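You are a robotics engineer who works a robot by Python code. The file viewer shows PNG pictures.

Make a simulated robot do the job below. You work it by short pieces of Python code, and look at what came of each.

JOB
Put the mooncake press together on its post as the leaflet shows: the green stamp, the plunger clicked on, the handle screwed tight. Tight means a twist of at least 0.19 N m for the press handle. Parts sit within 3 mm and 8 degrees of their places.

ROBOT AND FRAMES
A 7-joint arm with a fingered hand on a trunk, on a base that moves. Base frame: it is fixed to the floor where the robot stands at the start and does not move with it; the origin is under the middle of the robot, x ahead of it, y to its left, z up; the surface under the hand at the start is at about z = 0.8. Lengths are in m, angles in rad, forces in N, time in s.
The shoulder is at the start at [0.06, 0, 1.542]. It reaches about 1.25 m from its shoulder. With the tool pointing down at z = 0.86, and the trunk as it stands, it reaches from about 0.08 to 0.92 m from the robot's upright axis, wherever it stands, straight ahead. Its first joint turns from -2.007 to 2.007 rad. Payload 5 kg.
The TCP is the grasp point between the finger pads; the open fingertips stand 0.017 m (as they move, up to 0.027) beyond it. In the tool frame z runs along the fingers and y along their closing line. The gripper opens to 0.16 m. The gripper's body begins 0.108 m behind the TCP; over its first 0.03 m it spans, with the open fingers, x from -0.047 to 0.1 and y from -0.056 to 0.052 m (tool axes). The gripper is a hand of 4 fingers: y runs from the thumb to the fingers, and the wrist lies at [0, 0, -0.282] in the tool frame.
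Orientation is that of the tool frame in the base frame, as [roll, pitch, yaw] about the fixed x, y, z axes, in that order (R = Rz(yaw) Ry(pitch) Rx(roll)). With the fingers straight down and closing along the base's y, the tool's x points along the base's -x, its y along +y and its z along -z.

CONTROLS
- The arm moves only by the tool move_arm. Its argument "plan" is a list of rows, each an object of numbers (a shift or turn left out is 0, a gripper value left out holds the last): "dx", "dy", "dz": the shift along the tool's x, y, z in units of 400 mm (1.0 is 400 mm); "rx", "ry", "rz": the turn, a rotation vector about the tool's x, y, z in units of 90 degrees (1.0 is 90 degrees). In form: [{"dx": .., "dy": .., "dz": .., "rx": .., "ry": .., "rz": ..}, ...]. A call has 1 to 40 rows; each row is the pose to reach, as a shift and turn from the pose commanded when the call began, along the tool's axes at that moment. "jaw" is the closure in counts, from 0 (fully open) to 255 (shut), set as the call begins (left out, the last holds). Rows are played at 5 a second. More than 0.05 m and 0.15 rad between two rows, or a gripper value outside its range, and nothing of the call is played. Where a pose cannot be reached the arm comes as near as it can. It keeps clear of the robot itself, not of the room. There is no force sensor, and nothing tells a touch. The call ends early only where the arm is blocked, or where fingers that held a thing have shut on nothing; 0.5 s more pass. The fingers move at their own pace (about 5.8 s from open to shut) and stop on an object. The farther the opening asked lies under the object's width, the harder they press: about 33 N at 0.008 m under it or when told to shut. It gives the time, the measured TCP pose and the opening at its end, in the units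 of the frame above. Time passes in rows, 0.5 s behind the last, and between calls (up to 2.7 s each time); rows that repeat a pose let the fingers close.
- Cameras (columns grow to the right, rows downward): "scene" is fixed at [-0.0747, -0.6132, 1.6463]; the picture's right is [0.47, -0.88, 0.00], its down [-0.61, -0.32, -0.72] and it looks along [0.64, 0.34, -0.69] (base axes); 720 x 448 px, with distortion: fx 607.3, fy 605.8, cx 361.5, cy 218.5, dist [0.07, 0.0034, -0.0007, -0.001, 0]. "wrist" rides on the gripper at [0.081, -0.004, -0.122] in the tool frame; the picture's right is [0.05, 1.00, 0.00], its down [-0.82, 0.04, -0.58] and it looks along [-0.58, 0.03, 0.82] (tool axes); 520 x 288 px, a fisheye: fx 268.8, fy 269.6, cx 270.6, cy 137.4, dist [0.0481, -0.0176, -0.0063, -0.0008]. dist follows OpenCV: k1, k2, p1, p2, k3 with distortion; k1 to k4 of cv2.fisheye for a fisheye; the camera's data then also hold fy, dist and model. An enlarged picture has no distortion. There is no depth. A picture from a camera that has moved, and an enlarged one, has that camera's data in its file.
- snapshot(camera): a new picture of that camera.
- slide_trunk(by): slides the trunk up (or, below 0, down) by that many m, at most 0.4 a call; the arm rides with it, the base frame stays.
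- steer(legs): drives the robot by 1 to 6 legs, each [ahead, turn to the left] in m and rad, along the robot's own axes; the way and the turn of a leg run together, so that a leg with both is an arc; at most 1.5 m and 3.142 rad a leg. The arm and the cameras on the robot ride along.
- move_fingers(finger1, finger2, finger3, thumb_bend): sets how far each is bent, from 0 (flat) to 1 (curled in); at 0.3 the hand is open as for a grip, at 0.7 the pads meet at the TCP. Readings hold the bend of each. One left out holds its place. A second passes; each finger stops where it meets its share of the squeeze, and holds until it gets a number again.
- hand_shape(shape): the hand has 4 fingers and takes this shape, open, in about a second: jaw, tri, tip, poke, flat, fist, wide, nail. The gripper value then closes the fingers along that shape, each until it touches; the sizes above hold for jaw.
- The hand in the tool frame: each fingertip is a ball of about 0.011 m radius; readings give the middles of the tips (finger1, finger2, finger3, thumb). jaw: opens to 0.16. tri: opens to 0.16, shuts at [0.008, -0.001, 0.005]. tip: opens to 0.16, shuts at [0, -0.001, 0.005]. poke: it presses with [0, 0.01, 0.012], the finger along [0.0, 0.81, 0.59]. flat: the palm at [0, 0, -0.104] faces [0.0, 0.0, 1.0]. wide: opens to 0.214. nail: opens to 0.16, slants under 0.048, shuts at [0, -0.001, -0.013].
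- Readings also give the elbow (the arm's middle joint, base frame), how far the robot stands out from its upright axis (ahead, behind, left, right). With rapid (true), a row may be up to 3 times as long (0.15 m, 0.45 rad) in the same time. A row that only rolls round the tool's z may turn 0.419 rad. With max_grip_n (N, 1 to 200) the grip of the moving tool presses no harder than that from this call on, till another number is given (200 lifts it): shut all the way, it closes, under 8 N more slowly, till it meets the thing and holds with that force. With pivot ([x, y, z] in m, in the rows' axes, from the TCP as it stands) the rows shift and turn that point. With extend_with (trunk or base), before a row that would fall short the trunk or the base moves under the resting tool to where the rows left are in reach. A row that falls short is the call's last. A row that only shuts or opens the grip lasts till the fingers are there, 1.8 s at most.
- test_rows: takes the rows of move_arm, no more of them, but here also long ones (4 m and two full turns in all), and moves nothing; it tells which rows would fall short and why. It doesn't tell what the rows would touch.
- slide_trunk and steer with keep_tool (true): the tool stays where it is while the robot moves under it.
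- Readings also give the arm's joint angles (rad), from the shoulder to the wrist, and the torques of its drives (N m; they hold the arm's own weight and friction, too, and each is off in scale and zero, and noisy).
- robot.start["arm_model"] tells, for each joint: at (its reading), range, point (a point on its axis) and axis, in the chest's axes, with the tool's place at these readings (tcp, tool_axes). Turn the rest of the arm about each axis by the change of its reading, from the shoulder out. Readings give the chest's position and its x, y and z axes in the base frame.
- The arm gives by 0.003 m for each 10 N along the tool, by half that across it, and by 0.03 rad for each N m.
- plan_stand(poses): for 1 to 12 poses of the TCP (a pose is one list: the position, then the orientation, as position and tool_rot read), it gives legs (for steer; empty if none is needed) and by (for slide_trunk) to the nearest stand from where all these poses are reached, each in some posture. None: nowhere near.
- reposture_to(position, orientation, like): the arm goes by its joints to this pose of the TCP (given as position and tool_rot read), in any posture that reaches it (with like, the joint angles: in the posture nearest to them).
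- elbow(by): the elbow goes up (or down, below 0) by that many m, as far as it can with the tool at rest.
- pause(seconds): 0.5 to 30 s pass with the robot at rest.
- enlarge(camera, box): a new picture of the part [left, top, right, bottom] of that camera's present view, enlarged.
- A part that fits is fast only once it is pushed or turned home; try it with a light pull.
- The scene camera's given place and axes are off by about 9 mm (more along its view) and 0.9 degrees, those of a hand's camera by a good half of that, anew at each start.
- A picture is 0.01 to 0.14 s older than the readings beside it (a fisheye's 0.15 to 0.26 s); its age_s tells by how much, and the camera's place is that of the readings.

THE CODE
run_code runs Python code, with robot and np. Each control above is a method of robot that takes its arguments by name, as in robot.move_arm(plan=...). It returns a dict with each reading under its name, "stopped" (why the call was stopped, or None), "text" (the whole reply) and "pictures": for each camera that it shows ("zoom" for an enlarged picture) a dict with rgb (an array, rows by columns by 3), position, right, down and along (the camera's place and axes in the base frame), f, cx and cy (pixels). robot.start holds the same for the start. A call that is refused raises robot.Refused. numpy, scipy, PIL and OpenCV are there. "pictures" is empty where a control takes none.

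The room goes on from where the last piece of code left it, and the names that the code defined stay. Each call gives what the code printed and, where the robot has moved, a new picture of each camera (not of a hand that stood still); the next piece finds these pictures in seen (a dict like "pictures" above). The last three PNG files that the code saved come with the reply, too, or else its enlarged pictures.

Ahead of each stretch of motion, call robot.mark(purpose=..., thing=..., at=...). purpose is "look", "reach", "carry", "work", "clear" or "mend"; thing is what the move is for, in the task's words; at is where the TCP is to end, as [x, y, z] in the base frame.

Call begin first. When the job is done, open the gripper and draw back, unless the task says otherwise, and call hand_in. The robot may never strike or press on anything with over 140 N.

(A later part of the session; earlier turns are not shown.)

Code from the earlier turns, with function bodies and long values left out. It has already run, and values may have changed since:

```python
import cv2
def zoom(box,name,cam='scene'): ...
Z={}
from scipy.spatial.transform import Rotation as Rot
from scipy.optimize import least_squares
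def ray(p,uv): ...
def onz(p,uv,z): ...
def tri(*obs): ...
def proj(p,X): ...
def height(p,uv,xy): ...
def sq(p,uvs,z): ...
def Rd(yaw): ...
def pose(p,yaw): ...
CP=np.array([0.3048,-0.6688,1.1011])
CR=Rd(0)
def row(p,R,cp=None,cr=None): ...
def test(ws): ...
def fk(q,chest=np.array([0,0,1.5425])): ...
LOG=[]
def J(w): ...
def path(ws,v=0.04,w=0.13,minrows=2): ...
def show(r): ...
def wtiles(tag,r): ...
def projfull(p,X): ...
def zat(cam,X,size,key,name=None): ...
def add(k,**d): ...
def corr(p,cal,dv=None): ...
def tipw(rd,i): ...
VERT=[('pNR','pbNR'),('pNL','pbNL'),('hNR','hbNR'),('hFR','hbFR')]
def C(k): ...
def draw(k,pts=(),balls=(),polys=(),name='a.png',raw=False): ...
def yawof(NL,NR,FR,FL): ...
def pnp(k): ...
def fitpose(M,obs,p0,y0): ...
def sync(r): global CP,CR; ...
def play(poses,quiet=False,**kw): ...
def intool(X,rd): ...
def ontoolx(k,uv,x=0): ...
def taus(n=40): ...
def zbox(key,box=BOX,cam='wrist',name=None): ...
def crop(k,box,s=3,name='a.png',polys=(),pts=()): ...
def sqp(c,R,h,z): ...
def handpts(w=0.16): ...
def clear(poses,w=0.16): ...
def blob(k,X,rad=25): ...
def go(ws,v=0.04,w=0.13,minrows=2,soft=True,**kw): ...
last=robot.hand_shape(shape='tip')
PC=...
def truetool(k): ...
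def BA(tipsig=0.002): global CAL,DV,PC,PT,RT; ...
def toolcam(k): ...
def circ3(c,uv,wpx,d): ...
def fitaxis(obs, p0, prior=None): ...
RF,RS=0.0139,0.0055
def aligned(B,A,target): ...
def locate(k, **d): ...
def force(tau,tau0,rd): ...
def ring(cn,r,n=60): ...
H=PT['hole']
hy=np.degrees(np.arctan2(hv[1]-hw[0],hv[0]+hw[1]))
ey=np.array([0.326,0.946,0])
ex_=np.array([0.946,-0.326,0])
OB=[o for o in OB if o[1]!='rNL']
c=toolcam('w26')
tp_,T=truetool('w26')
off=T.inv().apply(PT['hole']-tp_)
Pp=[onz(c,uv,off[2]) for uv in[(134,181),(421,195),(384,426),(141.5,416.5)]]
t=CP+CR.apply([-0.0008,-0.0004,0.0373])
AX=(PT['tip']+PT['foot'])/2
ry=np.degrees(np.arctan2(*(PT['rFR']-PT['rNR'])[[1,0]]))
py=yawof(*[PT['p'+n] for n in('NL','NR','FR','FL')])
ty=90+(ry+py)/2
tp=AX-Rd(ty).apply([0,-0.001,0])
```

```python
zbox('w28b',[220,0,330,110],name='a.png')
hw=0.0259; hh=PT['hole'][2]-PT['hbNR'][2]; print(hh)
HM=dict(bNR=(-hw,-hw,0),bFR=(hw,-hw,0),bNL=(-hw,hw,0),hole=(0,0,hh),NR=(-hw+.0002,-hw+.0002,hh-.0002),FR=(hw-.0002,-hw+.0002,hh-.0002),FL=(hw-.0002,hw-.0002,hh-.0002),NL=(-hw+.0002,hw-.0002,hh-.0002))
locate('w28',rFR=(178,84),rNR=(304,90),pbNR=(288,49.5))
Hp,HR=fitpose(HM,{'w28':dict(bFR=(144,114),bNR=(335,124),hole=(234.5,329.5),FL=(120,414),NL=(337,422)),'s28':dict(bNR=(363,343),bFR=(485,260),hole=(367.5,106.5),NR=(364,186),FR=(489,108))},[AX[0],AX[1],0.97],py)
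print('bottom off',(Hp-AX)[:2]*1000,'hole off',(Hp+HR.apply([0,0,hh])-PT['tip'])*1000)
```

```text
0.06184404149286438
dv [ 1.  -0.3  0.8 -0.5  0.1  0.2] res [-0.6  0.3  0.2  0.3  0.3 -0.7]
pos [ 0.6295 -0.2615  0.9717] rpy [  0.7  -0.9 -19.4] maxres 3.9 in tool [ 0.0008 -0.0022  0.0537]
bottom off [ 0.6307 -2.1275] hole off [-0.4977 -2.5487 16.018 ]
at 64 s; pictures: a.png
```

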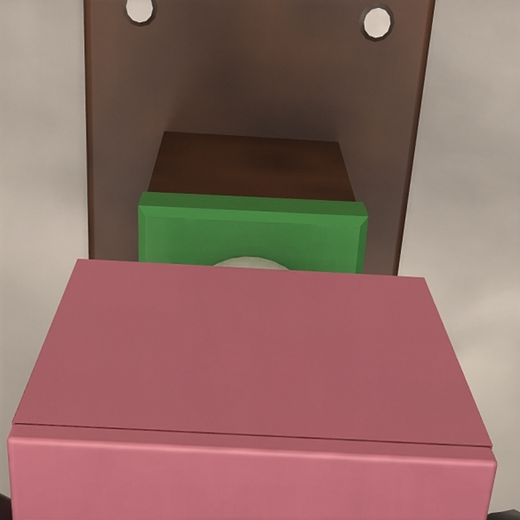

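```python
locate('w28b',rFR=(138.5,205),rNR=(368,215),pbNR=(338,142),sNR=(377,22))
def fitpose2(M,obs,p0,y0):
    def res(x):
        R=Rot.from_rotvec(x[3:6])*Rot.from_euler('z',y0,degrees=True)
        return np.r_[np.ravel([proj(C(k),x[:3]+R.apply(M[n])+[0,0,x[6]*(Z[k]['cam']=='wrist')])-uv for k,d in obs.items() for n,uv in d.items()]),x[6]/0.002]
    s=least_squares(res,np.r_[p0,0,0,0,0],x_scale=0.001); R=Rot.from_rotvec(s.x[3:6])*Rot.from_euler('z',y0,degrees=True)
    print('pos',s.x[:3],'rpy',R.as_euler('xyz',degrees=True).round(1),'lag',s.x[6].round(4),'res',s.fun.round(1))
    return s.x[:3],R
ow={'w28':dict(bFR=(144,114),bNR=(335,124),hole=(234.5,329.5),FL=(120,414),NL=(337,422)),'w28b':dict(bFR=(77.5,259),bNR=(424,277))}
os_={'s28':dict(bNR=(363,343),bFR=(485,260),hole=(367.5,106.5),NR=(364,187),FR=(489,109))}
for ob in(ow,{**ow,**os_}):
    Hp,HR=fitpose2(HM,ob,[AX[0],AX[1],0.97],py)
    print('bottom off',(Hp-AX)[:2]*1000,'hole off',(Hp+HR.apply([0,0,hh])-PT['tip'])*1000)
print('scene hole',(onz(C('s28'),(367.5,106.5),1.0315)-PT['tip'])*1000, proj(C('s28'),np.array([[AX[0],AX[1],1.0315],PT['foot']])))
crop('s28',(250,20,510,420),2,'a.png',[sqp(Hp,HR,hw,0),sqp(Hp,HR,hw,hh),ring(PT['foot'],RF)])
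crop('w28',(190,280,280,370),6,'b.png',[ring(PT['tip'],0.003)])
```

```text
dv [ 1.  -0.4  1.1 -1.2  1.   0. ] res [-0.2  0.1 -0.6  0.8  0.4 -0.8  0.4 -0.3]
pos [ 0.629  -0.2619  0.9733] rpy [  0.7  -0.1 -18.9] lag 0.0 res [-0.1  0.3  0.3  0.2  0.1  0.2 -0.2 -0.5  0.2  0.2  0.  -0.1 -0.2 -0.2  0. ]
bottom off [ 0.1586 -2.5809] hole off [-0.198  -3.2219 17.6652]
pos [ 0.6292 -0.2619  0.9709] rpy [  0.4  -0.7 -19.3] lag 0.002 res [-0.2  0.1 -0.2  0.6  1.7  0.7  0.9 -0.5  0.4 -0.3 -0.1 -0.5 -1.1  0.6  0.7 -1.6 -0.4  3.3  0.3 -0.4  0.6 -1.2  0.7 -0.1  1. ]
bottom off [ 0.3701 -2.5393] hole off [-0.4216 -2.7322 15.2666]
scene hole [ 0.7006 -2.0596 14.0153] [[360.3556 105.9631]
 [358.2331 350.4897]]
at 64 s; pictures: a.png, b.png
```

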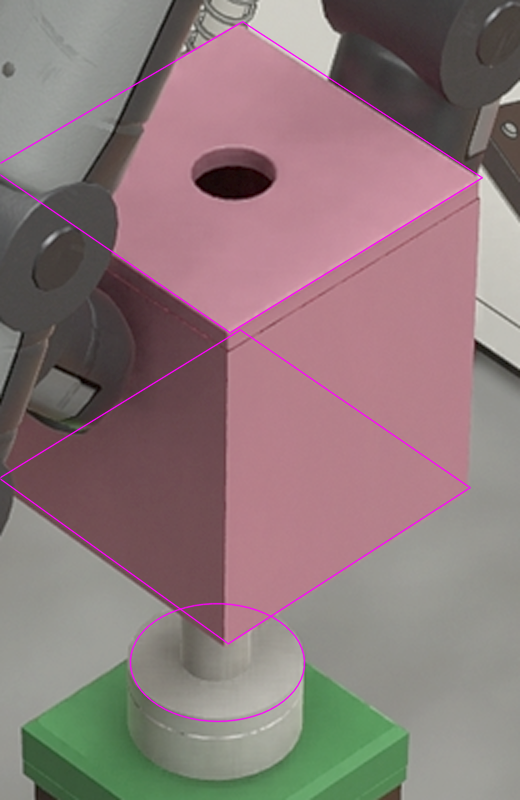

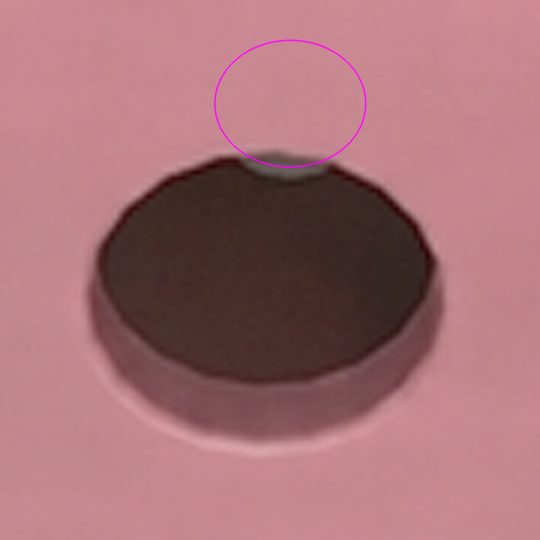

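```python
p0=CP+[-0.0001,0.0025,0]
r=go([(p0+[0,0,-0.006],ty),(p0+[0,0,-0.020],ty)],v=0.008)
zbox('w29',[225,105,315,195],name='a.png')
zat('scene',[AX[0],AX[1],0.975],110,'s29','b.png')
zbox('w29b',[220,0,330,110],name='c.png')
```

```text
t 65.2 stop None pos [0.6279, -0.2575, 1.0048] err mm [ 0.068  -0.9689 -0.2   ] rot err deg [-0.21 -0.27  0.33] w 0.0458
  tips [[0.0298, 0.0993, 0.0029], [0.0005, 0.0324, 0.0063], [-0.0303, 0.0996, 0.0037], [0.0005, -0.037, 0.0036]] bend [0.23, 0.59, 0.23, 0.58]
  q [0.838, 1.218, 0.52, 1.78, 1.908, -0.517, 0.869] tau [-2.18, -40.35, 10.12, -3.18, 0.04, 0.06, -0.49] chest [0.0002, -0.0011, 1.5428]
at 65 s; pictures: scene, wrist, a.png, b.png, c.png
```

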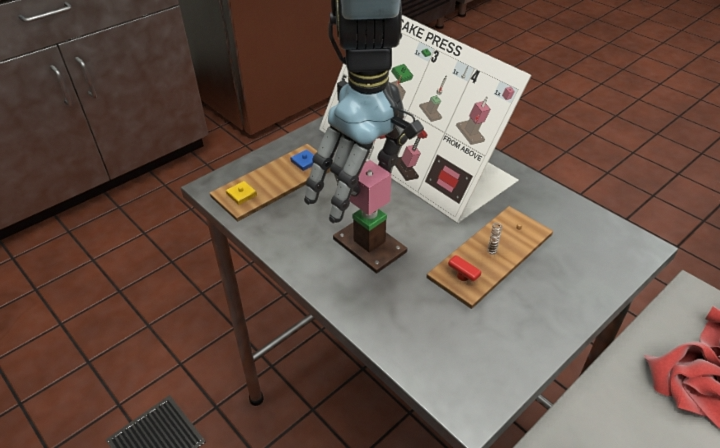

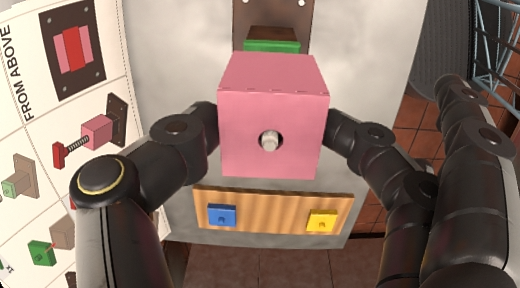

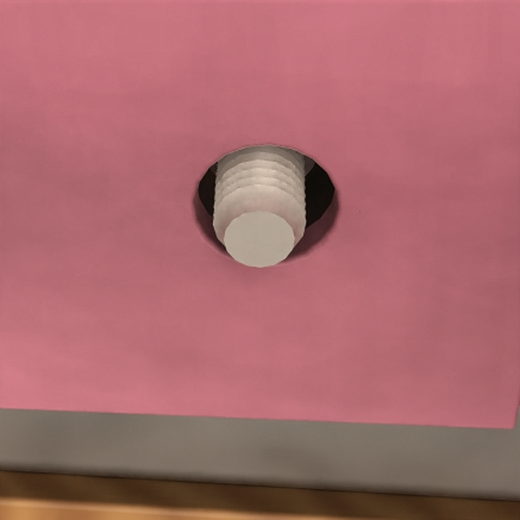

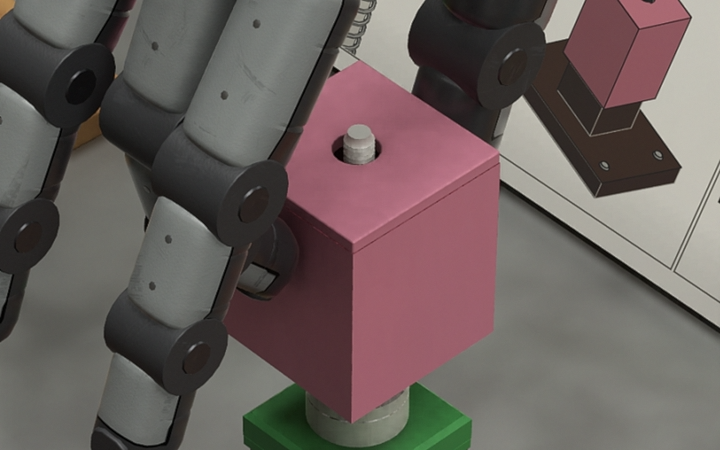

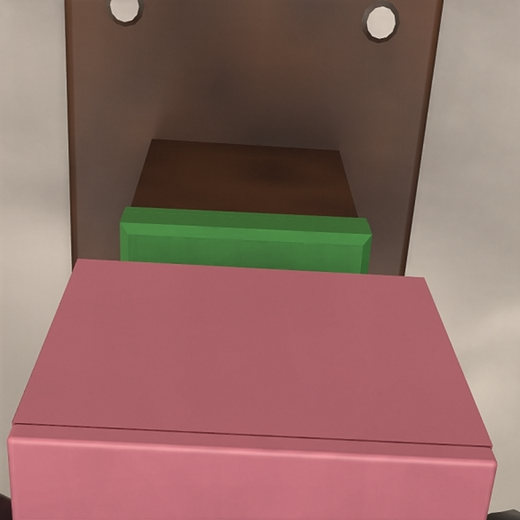

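```python
p0=CP+[0.0004,-0.0003,0]
r=go([(p0+[0,0,-0.002],ty),(p0+[0,0,-0.028],ty)],v=0.007)
zbox('w30',[180,15,380,215],name='a.png')
zat('scene',[AX[0],AX[1],0.945],110,'s30','b.png')
zbox('w30b',[220,0,330,110],name='c.png')
```

```text
t 66.6 stop None pos [0.6286, -0.2581, 0.9787] err mm [ 0.368  -1.2689  1.7   ] rot err deg [-0.21 -0.27  0.33] w 0.0461
  tips [[0.0298, 0.0993, 0.0029], [0.0005, 0.0324, 0.0063], [-0.0303, 0.0996, 0.0037], [0.0005, -0.037, 0.0036]] bend [0.23, 0.59, 0.23, 0.58]
  q [0.822, 1.264, 0.497, 1.744, 1.887, -0.499, 0.88] tau [-2.26, -42.8, 9.27, -3.57, 0.0, 0.07, -0.39] chest [0.0003, -0.0011, 1.5428]
at 67 s; pictures: scene, wrist, a.png, b.png, c.png
```

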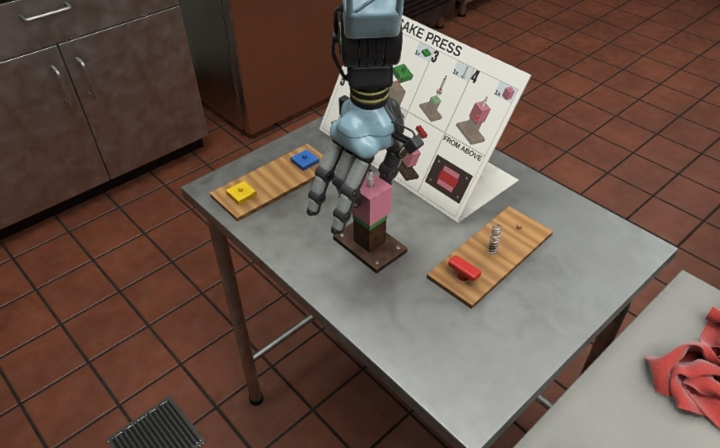

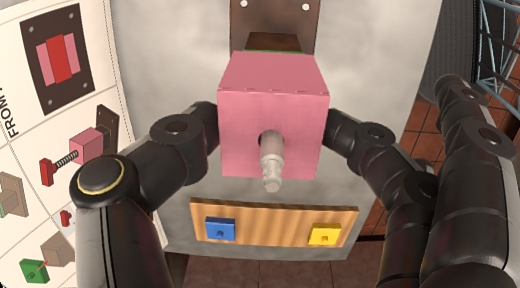

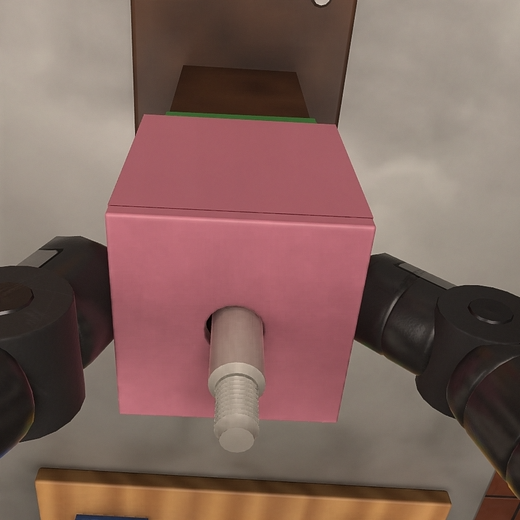

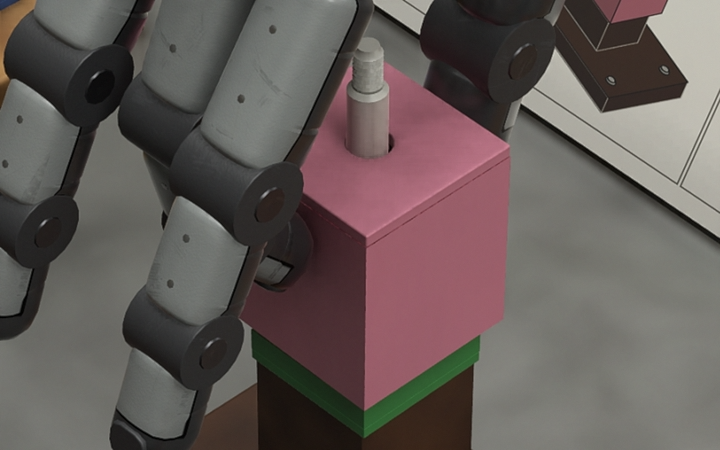

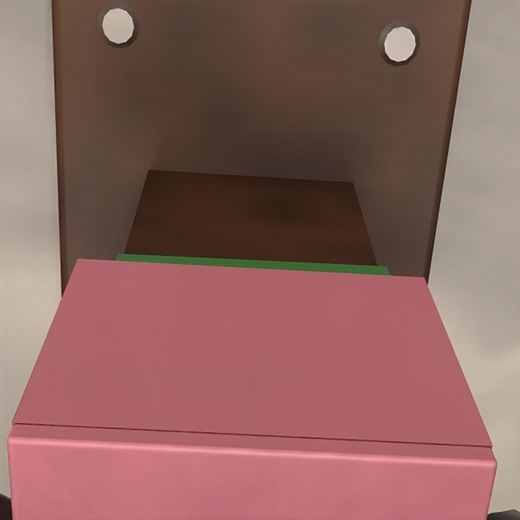

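```python
tau0=np.mean([l[2]['joint torques'] for l in LOG[-3:]],0)
p0=CP+[-0.00035,0.00025,0]
r=go([(p0+[0,0,-0.002],ty),(p0+[0,0,-0.014],ty)],v=0.004,soft=False)
F=force(last['joint torques'],tau0,last); print(F)
if F[2]<5 and last['position'][2]-CP[2]<0.0035:
    r=go([(p0+[0,0,-0.047],ty)],v=0.009); print(force(last['joint torques'],tau0,last))
zbox('w31',[150,20,410,280],name='a.png')
zat('scene',[AX[0],AX[1],0.92],130,'s31','b.png')
```

```text
t 68.1 stop None pos [0.6279, -0.258, 0.9639] err mm [ 0.018  -1.4189  0.9   ] rot err deg [-0.21 -0.27  0.33] w 0.0461
  tips [[0.0298, 0.0993, 0.0029], [0.0005, 0.0324, 0.0063], [-0.0303, 0.0996, 0.0037], [0.0005, -0.037, 0.0036]] bend [0.23, 0.59, 0.23, 0.58]
  q [0.813, 1.285, 0.483, 1.73, 1.871, -0.485, 0.892] tau [-2.02, -43.83, 8.88, -3.26, -0.08, 0.13, -0.21] chest [0.0003, -0.0012, 1.5428]
[ 0.0657  0.5794 -2.0259]
t 69.7 stop None pos [0.6276, -0.256, 0.9305] err mm [-0.282   0.5811  0.5   ] rot err deg [-0.21 -0.27  0.27] w 0.0461
  tips [[0.0298, 0.0993, 0.0029], [0.0005, 0.0324, 0.0063], [-0.0303, 0.0996, 0.0037], [0.0005, -0.037, 0.0036]] bend [0.23, 0.59, 0.23, 0.58]
  q [0.792, 1.34, 0.457, 1.686, 1.845, -0.463, 0.911] tau [-2.58, -42.15, 8.81, -2.19, -0.1, 0.11, -0.31] chest [0.0002, -0.0011, 1.5428]
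[ 0.3753 -0.0129  0.2362]
at 70 s; pictures: scene, wrist, a.png, b.png
```

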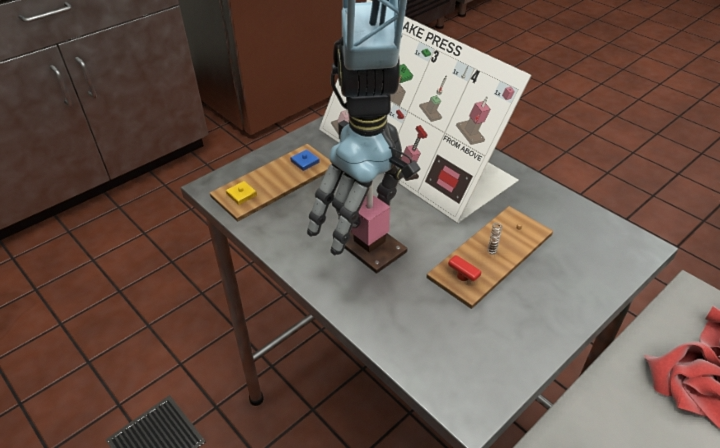

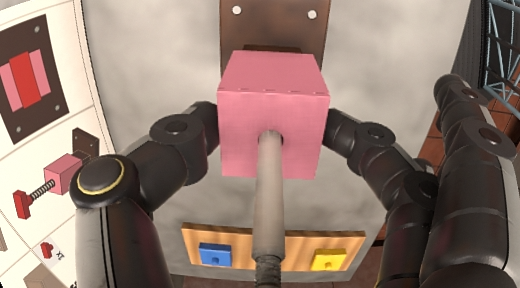

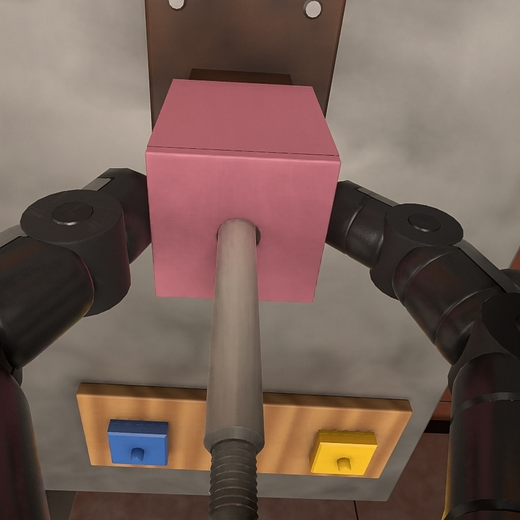

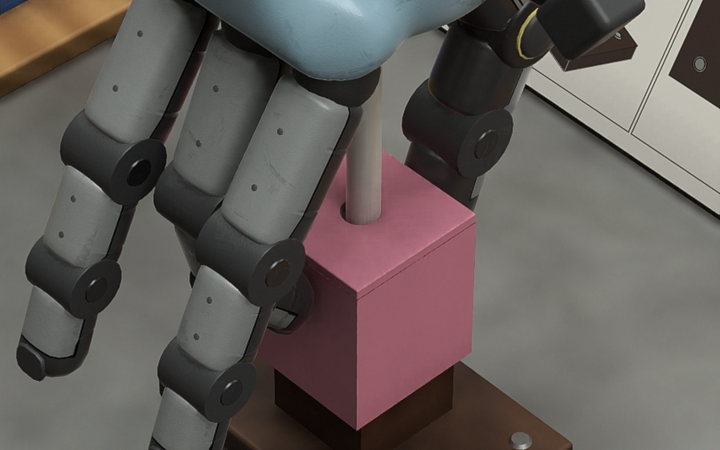

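```python
r=play([(CP+[0.0004,-0.0003,-0.001],CR),(CP+[0.0004,-0.0003,-0.0025],CR)]); print(force(last['joint torques'],tau0,last))
zat('scene',[AX[0],AX[1],0.92],130,'s32','b.png')
robot.mark(purpose='clear',thing='pink housing',at=list(CP+[0,0,0.04]))
r=play([(CP,CR)],jaw=J(0.066),quiet=True); print(r['grip_width'])
if r['grip_width']<0.058: r=play([(CP,CR)],jaw=J(0.066),quiet=True); print(r['grip_width'])
SP=PT['spt']
robot.mark(purpose='reach',thing='spring',at=[SP[0],SP[1],0.906])
r=go([(CP+[0,0,0.025]-0.004*ey,ty),(CP+[0,0,0.045]-0.05*ey,ty),([SP[0]-0.012,SP[1]+0.025,0.965],71),([SP[0],SP[1],0.94],71)],v=0.03)
zat('wrist',SP-[0,0,0.025],110,'w33','a.png')
zat('scene',[AX[0],AX[1],0.94],150,'s33','c.png')
```

```text
t 70.3 stop None pos [0.629, -0.2564, 0.9301] err mm [0.718  0.4811 2.6   ] rot err deg [-0.21 -0.27  0.33] w 0.0465
  tips [[0.0298, 0.0993, 0.0029], [-0.0002, 0.033, 0.006], [-0.0303, 0.0996, 0.0037], [0.0005, -0.037, 0.0036]] bend [0.23, 0.59, 0.23, 0.58]
  q [0.792, 1.342, 0.459, 1.682, 1.847, -0.464, 0.906] tau [-2.16, -41.24, 7.76, -2.26, -0.05, 0.18, -0.38] chest [-0.0001, -0.0009, 1.5429]
[0.2551 0.1903 2.5354]
0.0665
t 74.4 stop None pos [0.7098, -0.4702, 0.9394] err mm [ 0.8731 -1.0014 -0.6   ] rot err deg [-0.12 -0.18  0.31] w 0.0665
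  tips [[0.0296, 0.1239, -0.0141], [-0.0003, 0.0449, 0.0062], [-0.0298, 0.124, -0.014], [0.0003, -0.0463, 0.004]] bend [0.02, 0.53, 0.01, 0.53]
  q [0.977, 1.546, 0.682, 1.11, 2.096, -0.813, 0.236] tau [-1.15, -49.39, 11.31, -4.91, -0.12, -0.14, -0.46] chest [0.0001, -0.0012, 1.5428]
at 74 s; pictures: scene, wrist, b.png, a.png, c.png
```

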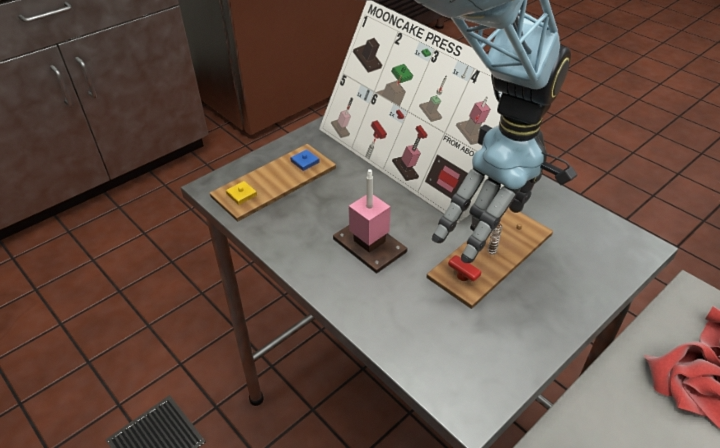

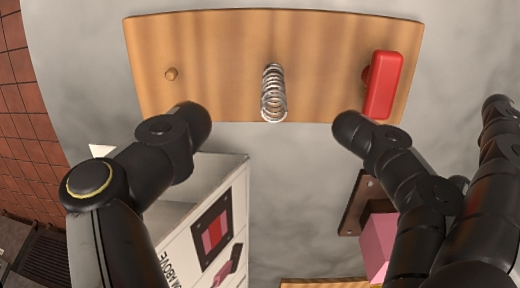

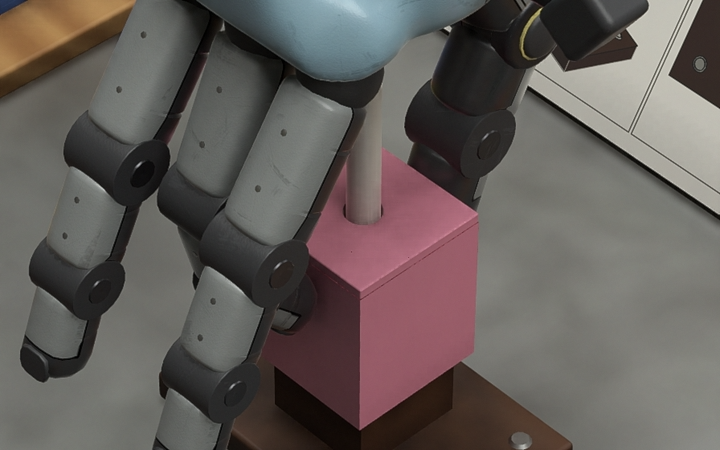

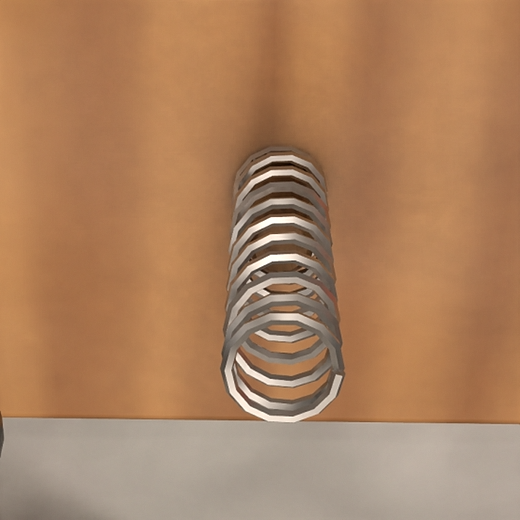

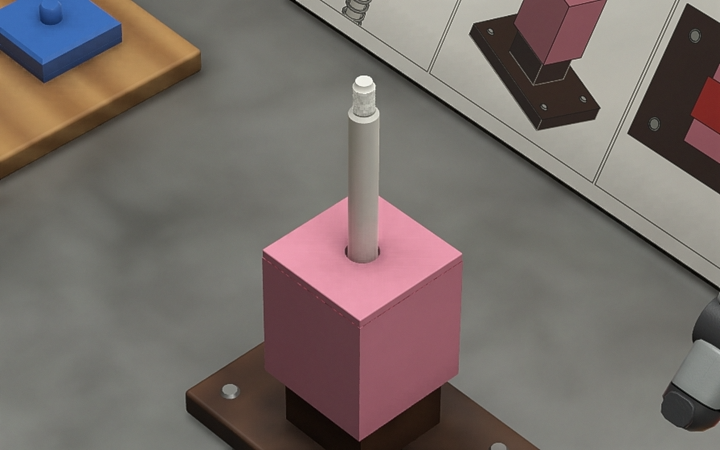

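```python
print('housing top',height(C('s33'),(362.5,252.5),AX),'tip',proj(C('s33'),PT['tip']))
c=toolcam('w33'); zrel=CP[2]+0.0008-SP[2]
a=onz(c,(283,367.5),zrel); b=onz(c,(281,195),zrel+0.063); print(a,b,123*((a-c['position'])@c['along'])/c['f'])
zat('wrist',[0.627,-0.443,0.868],100,'w33h','c.png')
t=CP+CR.apply([0.6*a[0],a[1],zrel+0.007])
r=go([(t,71)],v=0.008,jaw=J(0.028))
zbox('w34',[190,45,350,205],name='a.png')
zat('scene',SP-[0,0,0.015],110,'s34','b.png')
```

```text
housing top 0.9369449252306832 tip [364.662   81.5015]
[-0.0022  0.0004  0.0273] [-0.0026  0.0005  0.0903] 0.016845882060036878
t 76.2 stop None pos [0.7091, -0.4682, 0.9067] err mm [ 0.1273 -0.3539  0.9662] rot err deg [-0.21 -0.27  0.31] w 0.0287
  tips [[0.0296, 0.1239, -0.0141], [-0.0003, 0.0244, 0.006], [-0.0298, 0.1221, -0.0123], [0.0004, -0.0271, 0.004]] bend [0.02, 0.63, 0.02, 0.63]
  q [0.963, 1.604, 0.677, 1.052, 2.086, -0.801, 0.222] tau [-1.08, -49.19, 10.45, -6.07, 0.01, 0.3, -0.26] chest [0.0003, -0.0012, 1.5428]
at 76 s; pictures: scene, wrist, c.png, a.png, b.png
```

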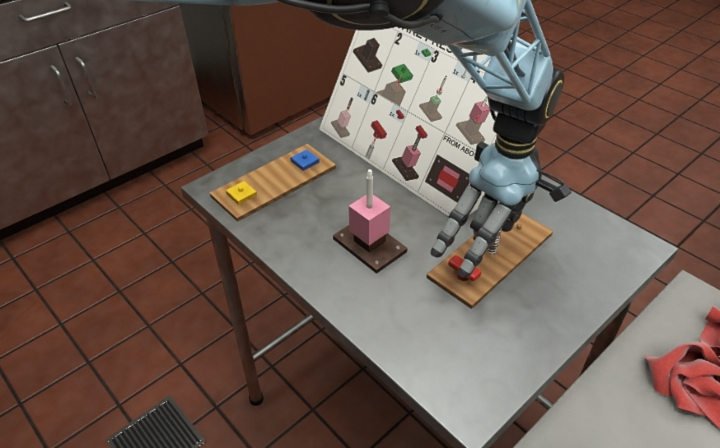

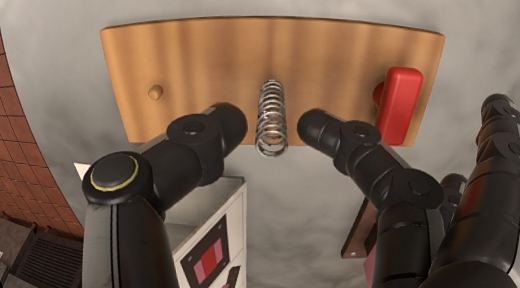

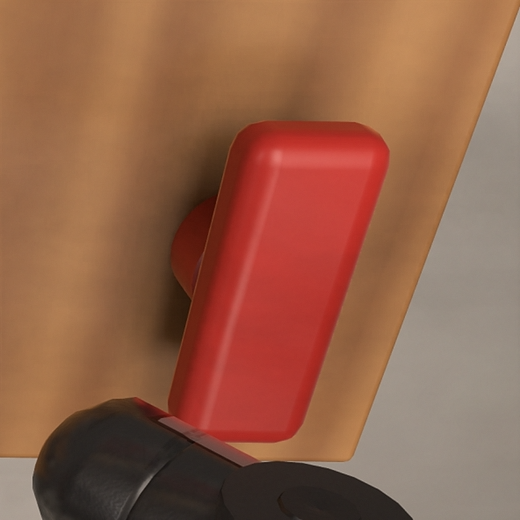

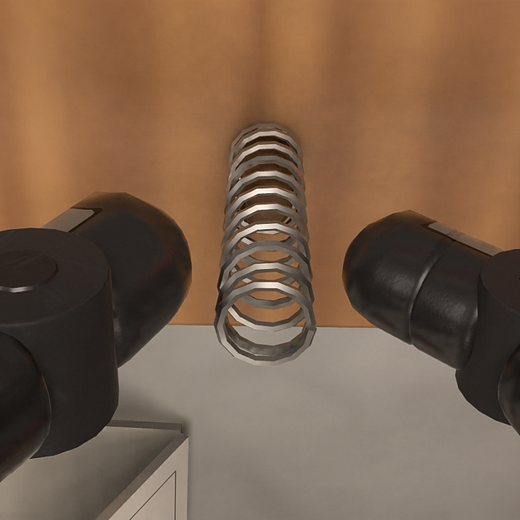

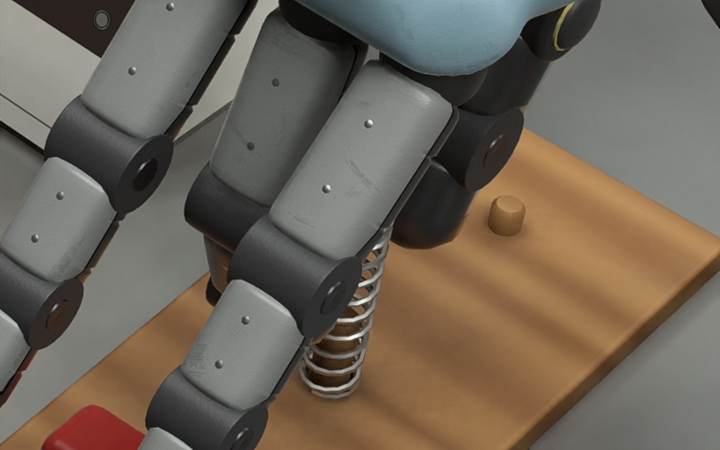

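```python
c=toolcam('w34'); print(circ3(c,(265.5,322),103,0.01685),onz(c,(265.5,322),-0.0066))
r=play([(CP,CR)],jaw=255,max_grip_n=8)
zbox('w35',[190,45,350,205],name='a.png')
```

```text
[-0.001  -0.001  -0.0087] [-0.0026 -0.001  -0.0066]
t 77.7 stop None pos [0.7091, -0.4682, 0.9067] err mm [ 0.1273 -0.3539  0.9662] rot err deg [-0.21 -0.27  0.31] w 0.0154
  tips [[0.0303, 0.1123, -0.0055], [-0.0007, 0.0174, 0.0051], [-0.0298, 0.1067, -0.001], [0.0, -0.0183, 0.0031]] bend [0.12, 0.67, 0.15, 0.67]
  q [0.963, 1.604, 0.677, 1.052, 2.086, -0.799, 0.222] tau [-0.78, -48.75, 11.55, -4.96, 0.04, 0.15, -0.44] chest [0.0003, -0.0012, 1.5428]
at 78 s; pictures: scene, wrist, a.png
```

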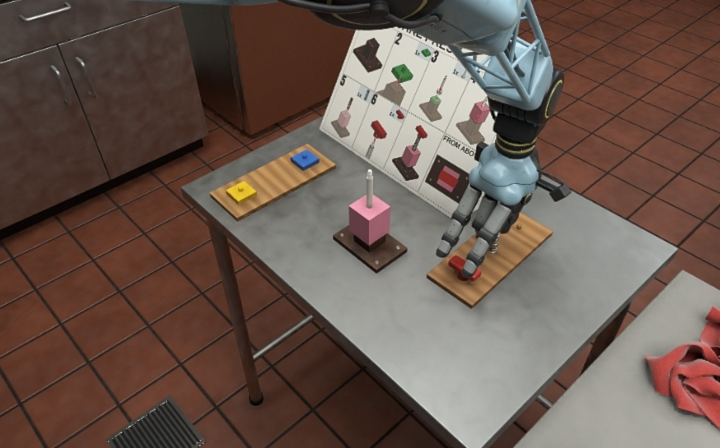

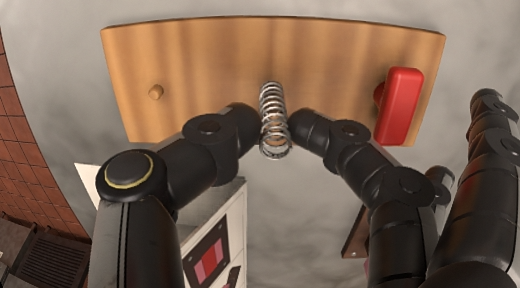

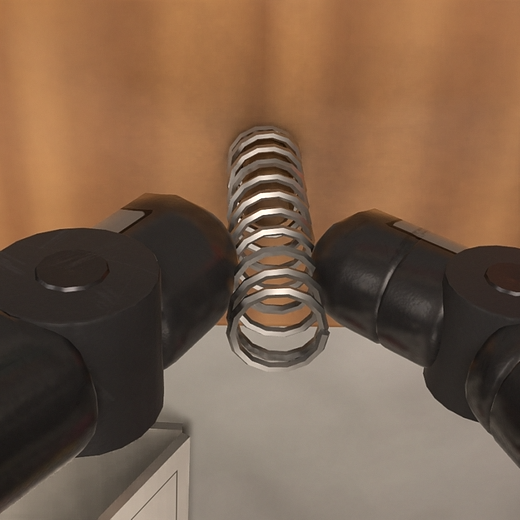

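```python
tp=AX-Rd(71).apply([-0.002,-0.0005,0])
robot.mark(purpose='carry',thing='spring',at=[tp[0],tp[1],0.994])
p0=CP.copy()
lift=[(p0+[0,0,z],CR) for z in(0.004,0.012,0.022)]
CP=lift[-1][0]
P=path([(p0+[0,0,0.05],71),([0.68,-0.41,1.06],71),([tp[0]+0.008,tp[1]-0.03,1.097],71),([tp[0],tp[1],1.083],71)],v=0.028)
CP=p0
P=lift+P[1:]+[P[-1]]
r=play(P)
zbox('w36',[190,20,350,180],name='a.png')
zat('scene',PT['tip']+[0,0,0.025],110,'s36','b.png')
```

```text
t 81.1 stop None pos [0.6285, -0.261, 1.083] err mm [0.7465 0.0852 0.    ] rot err deg [ 0.06 -0.18  0.25] w 0.0154
  tips [[0.0299, 0.0949, 0.0039], [-0.0007, 0.0174, 0.0051], [-0.0303, 0.1, 0.0029], [0.0, -0.0183, 0.0031]] bend [0.27, 0.67, 0.22, 0.67]
  q [0.918, 1.112, 0.625, 1.843, 1.986, -0.609, 0.798] tau [-0.53, -39.92, 11.49, -3.66, -0.09, 0.05, -0.38] chest [0.0001, -0.0011, 1.5427]
at 81 s; pictures: scene, wrist, a.png, b.png
```

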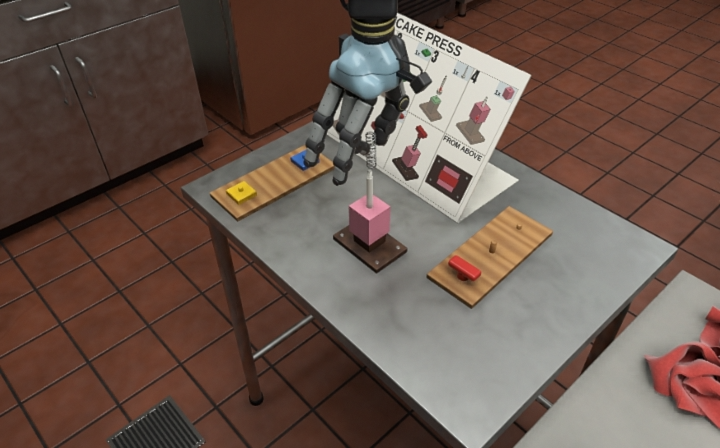

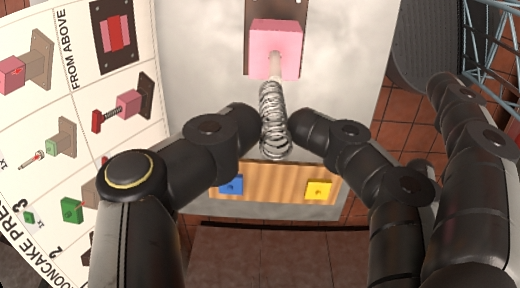

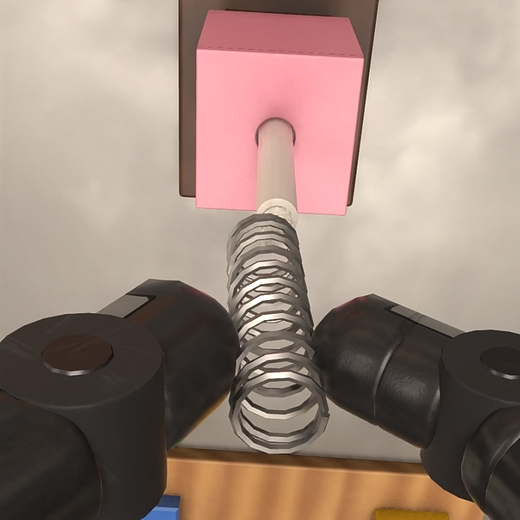

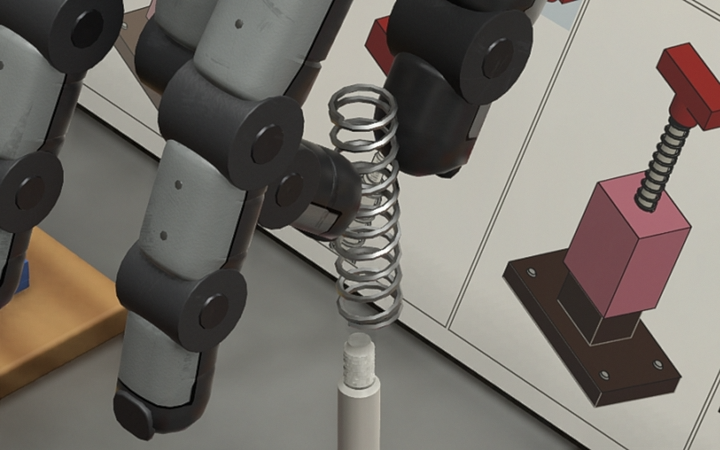

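```python
PT['H0']=np.array([AX[0],AX[1],0.9368]); PT['SH']=np.array([AX[0],AX[1],PT['tip'][2]-0.0146])
for n,(a,b) in dict(HNR=(-1,-1),HFR=(1,-1),HFL=(1,1),HNL=(-1,1)).items(): PT[n]=PT['H0']+0.0257*(a*ex_+b*ey)
locate('w36',H0=(276,135),SH=(277,217),HFL=(196,208),HNL=(346,215))
print(proj(C('s36'),PT['tip']))
top=tri((C('w36'),(279,412)),(C('s36'),(363,107))); bot=tri((C('w36'),(263,247)),(C('s36'),(369,306))); print(top,bot)
B=bot[0];A=top[0]-bot[0];print(np.linalg.norm(A));A/=np.linalg.norm(A);print((B-PT['tip'])*1000,np.degrees(A[:2]))
B2,A2=fitaxis([('s36','sil',0.00845,[(329,107),(397,107),(336,303),(402.5,303)]),('w36','sil',0.00845,[(227,250),(300,250),(228.5,412),(330,412)]),('s36','pt',0.0,[(369,306)]),('w36','pt',0.063,[(279,412)])],B)
```

```text
dv [ 0.2 -1.8 -1.4 -2.7  0.3 -0.3] res [-0.3  0.6  0.4  1.9  0.3 -2.1 -0.5 -1.4]
[359.8947 340.5125]
(array([ 0.6287, -0.2607,  1.0893]), [0.0015, 0.0015]) (array([ 0.6312, -0.2621,  1.0269]), [0.0016, 0.0016])
0.062427815680211184
[ 2.3721 -2.7706  9.4564] [-2.287   1.2468]
base [ 0.6325 -0.2599  1.0253] tilt deg [-3.43 -0.37] res mm [ 0.36 -0.77 -0.14  0.13 -0.09  0.59  0.48 -0.03 -0.06  0.85  0.33  1.05]
at 81 s; pictures: none, as the robot has not moved
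```

```python
B=PT['tip']+[0.0029,-0.0012,0.0085]; A=np.array([-3.1,0.7,63]);A/=np.linalg.norm(A)
pa,R=aligned(B,A,PT['tip']+[0,0,0.004])
r=go([(pa,R),(pa-[0,0,0.011],R)],v=0.005)
zbox('w37',[190,20,350,180],name='a.png')
zat('scene',PT['tip']+[0,0,0.01],100,'s37','b.png')
```

```text
t 82.4 stop None pos [0.6264, -0.2609, 1.0692] err mm [-1.2602 -0.3811  1.5818] rot err deg [-0.   -0.27  0.13] w 0.0154
  tips [[0.0299, 0.0949, 0.0039], [-0.0007, 0.0174, 0.0051], [-0.0303, 0.1, 0.0029], [0.0, -0.0183, 0.0031]] bend [0.27, 0.67, 0.22, 0.67]
  q [0.913, 1.154, 0.634, 1.798, 2.023, -0.665, 0.75] tau [-1.37, -41.32, 9.37, -3.58, -0.22, 0.14, -0.47] chest [0.0002, -0.0011, 1.5427]
at 82 s; pictures: scene, wrist, a.png, b.png
```

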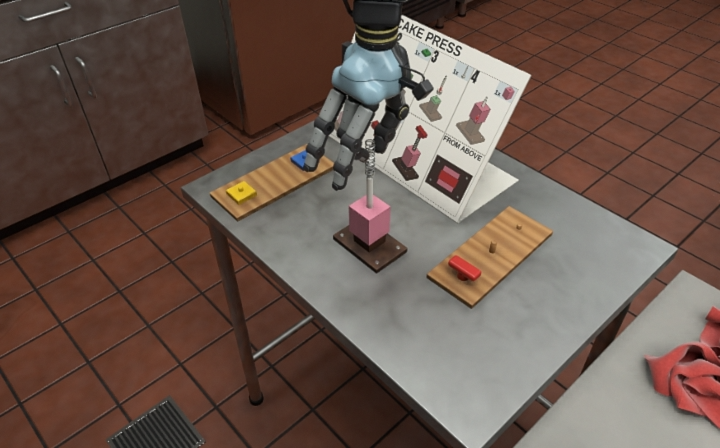

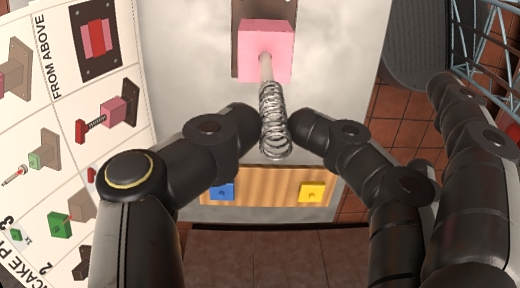

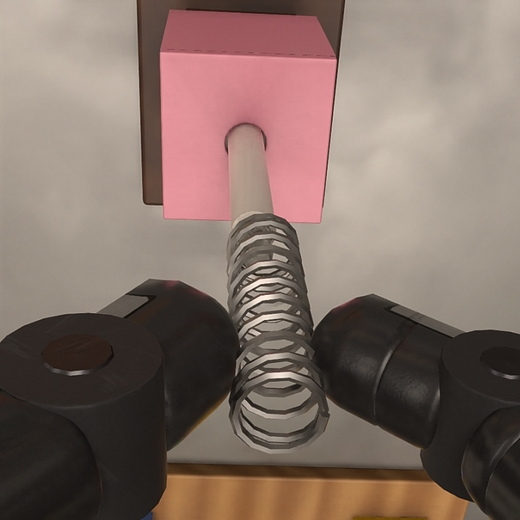

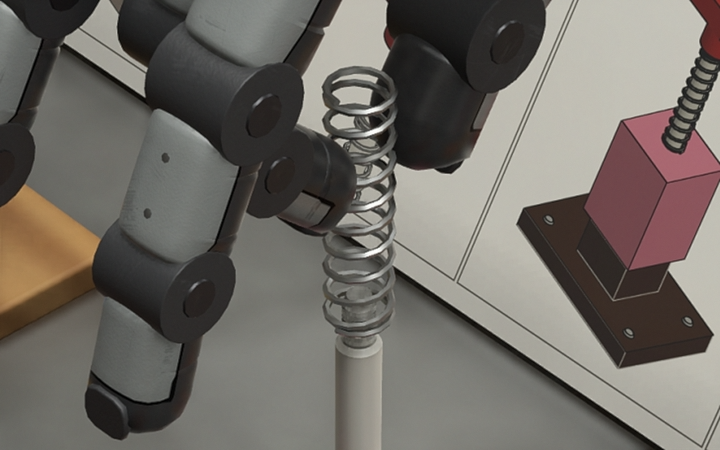

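```python
p0=CP+[0.0017,0.0008,0]
r=go([(p0+[0,0,-0.002],CR),(p0+[0,0,-0.016],CR)],v=0.005)
zbox('w38',[190,20,350,180],name='a.png')
zat('scene',PT['tip']+[0,0,0.0],100,'s38','b.png')
```

```text
t 83.7 stop None pos [0.6295, -0.2607, 1.0538] err mm [ 0.1398 -0.9811  2.1818] rot err deg [-0.   -0.27  0.25] w 0.0154
  tips [[0.0299, 0.0949, 0.0039], [-0.0007, 0.0174, 0.0051], [-0.0303, 0.1, 0.0029], [0.0, -0.0183, 0.0031]] bend [0.27, 0.67, 0.22, 0.67]
  q [0.899, 1.178, 0.62, 1.78, 2.009, -0.653, 0.759] tau [-0.58, -41.03, 10.81, -3.01, -0.26, -0.08, -0.33] chest [0.0003, -0.0011, 1.5427]
at 84 s; pictures: scene, wrist, a.png, b.png
```

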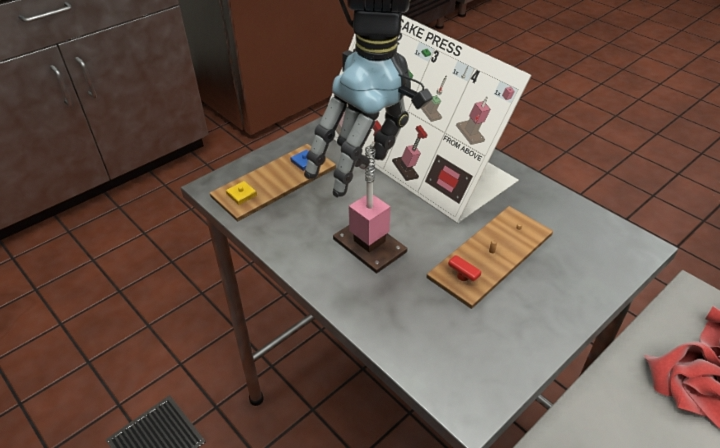

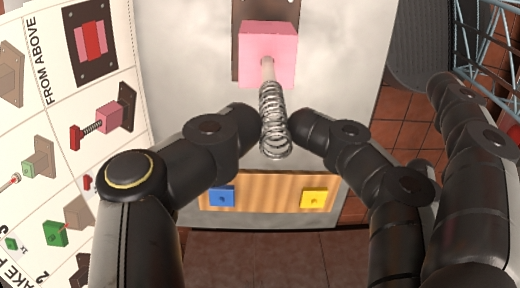

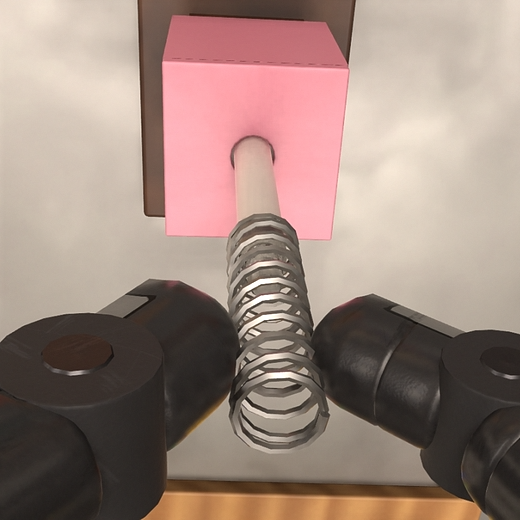

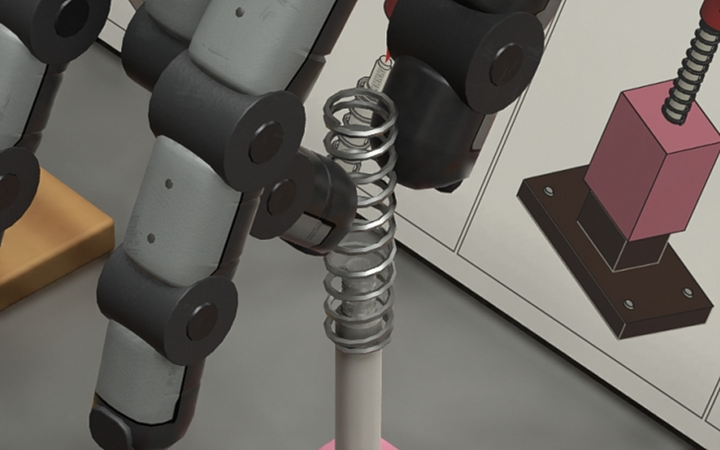

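```python
tau0=np.mean([l[2]['joint torques'] for l in LOG[-3:]],0)
r=go([(CP+[0.0002,0.0001,-0.058],CR)],v=0.012); print(force(last['joint torques'],tau0,last))
zbox('w39',[190,40,360,210],name='a.png')
zat('scene',[AX[0],AX[1],0.975],110,'s39','b.png')
# handle pose from earlier pictures
def redmask(k):
    im=Z[k]['rgb'].astype(float); return ((im[...,0]>2.1*im[...,1])&(im[...,0]>50)).astype(np.uint8)
def contour(k):
    m=cv2.morphologyEx(redmask(k),cv2.MORPH_OPEN,np.ones((3,3))); cs,_=cv2.findContours(m,cv2.RETR_EXTERNAL,cv2.CHAIN_APPROX_NONE); return max(cs,key=len)[:,0].astype(float)
def hsdf(X,p,R,dim):
    L,Wd,Hb,rr,rb,hb=dim; q=R.inv().apply(X-p)
    d=np.abs(q-[0,0,hb+Hb/2])-(np.array([Wd/2,L/2,Hb/2])-rr); a=np.linalg.norm(np.maximum(d,0),axis=1)+np.minimum(d.max(1),0)-rr
    e=np.stack([np.hypot(q[:,0],q[:,1])-rb,np.abs(q[:,2]-hb/2-0.001)-hb/2-0.001],1); b=np.linalg.norm(np.maximum(e,0),axis=1)+np.minimum(e.max(1),0)
    return np.minimum(a,b)
def silres(c,uvs,p,R,dim):
    D=np.array([ray(c,uv)[1] for uv in uvs]); o=c['position']; t0=(p+R.apply([0,0,0.015])-o)@D.T
    ts=np.linspace(-0.035,0.035,281); X=o+D[:,None]*(t0[:,None]+ts)[...,None]
    return hsdf(X.reshape(-1,3),p,R,dim).reshape(len(D),-1).min(1)*1000
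cs={k:contour(k)[::8] for k in('sp','w16b','w33h','w15h')}
def res(x): return np.concatenate([silres(C(k),cs[k],x[:3]+(x[10+3*i:13+3*i]),Rot.from_euler('z',x[3]),x[4:10]) for i,k in enumerate(cs)]+[x[10:]/np.repeat([0.0002,0.0003,0.001,0.003],3)*0.3])
s=least_squares(res,np.r_[0.627,-0.443,0.85,np.radians(-17),0.056,0.022,0.013,0.003,0.01,0.013,np.zeros(12)],x_scale=0.001,loss='cauchy',f_scale=0.3,diff_step=None)
HP,HY,HD=s.x[:3],np.degrees(s.x[3]),s.x[4:10]; print(HP,HY,HD*1000,s.x[10:]*1000,np.median(np.abs(s.fun)))
```

```text
t 85.6 stop None pos [0.6296, -0.26, 0.9951] err mm [ 0.0398 -0.3811  1.4818] rot err deg [-0.   -0.27  0.13] w 0.0154
  tips [[0.0299, 0.0949, 0.0039], [-0.0007, 0.0174, 0.0051], [-0.0303, 0.1, 0.0029], [0.0, -0.0183, 0.0031]] bend [0.27, 0.67, 0.22, 0.67]
  q [0.862, 1.267, 0.565, 1.721, 1.958, -0.606, 0.789] tau [-1.81, -41.88, 9.54, -3.23, 0.15, 0.19, -0.32] chest [0.0002, -0.0011, 1.5427]
[ 0.3496 -1.1747 -1.0046]
[ 0.6276 -0.4443  0.849 ] -16.795090528427316 [57.3119 23.354  13.5587  4.8134 10.6364 15.2914] [-0.0258 -0.0009 -0.037   0.1187  0.0374  0.0444 -0.9493 -0.4114  1.22   -0.0555 -0.2493 -0.7258] 0.06796120777969455
at 86 s; pictures: scene, wrist, a.png, b.png
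```

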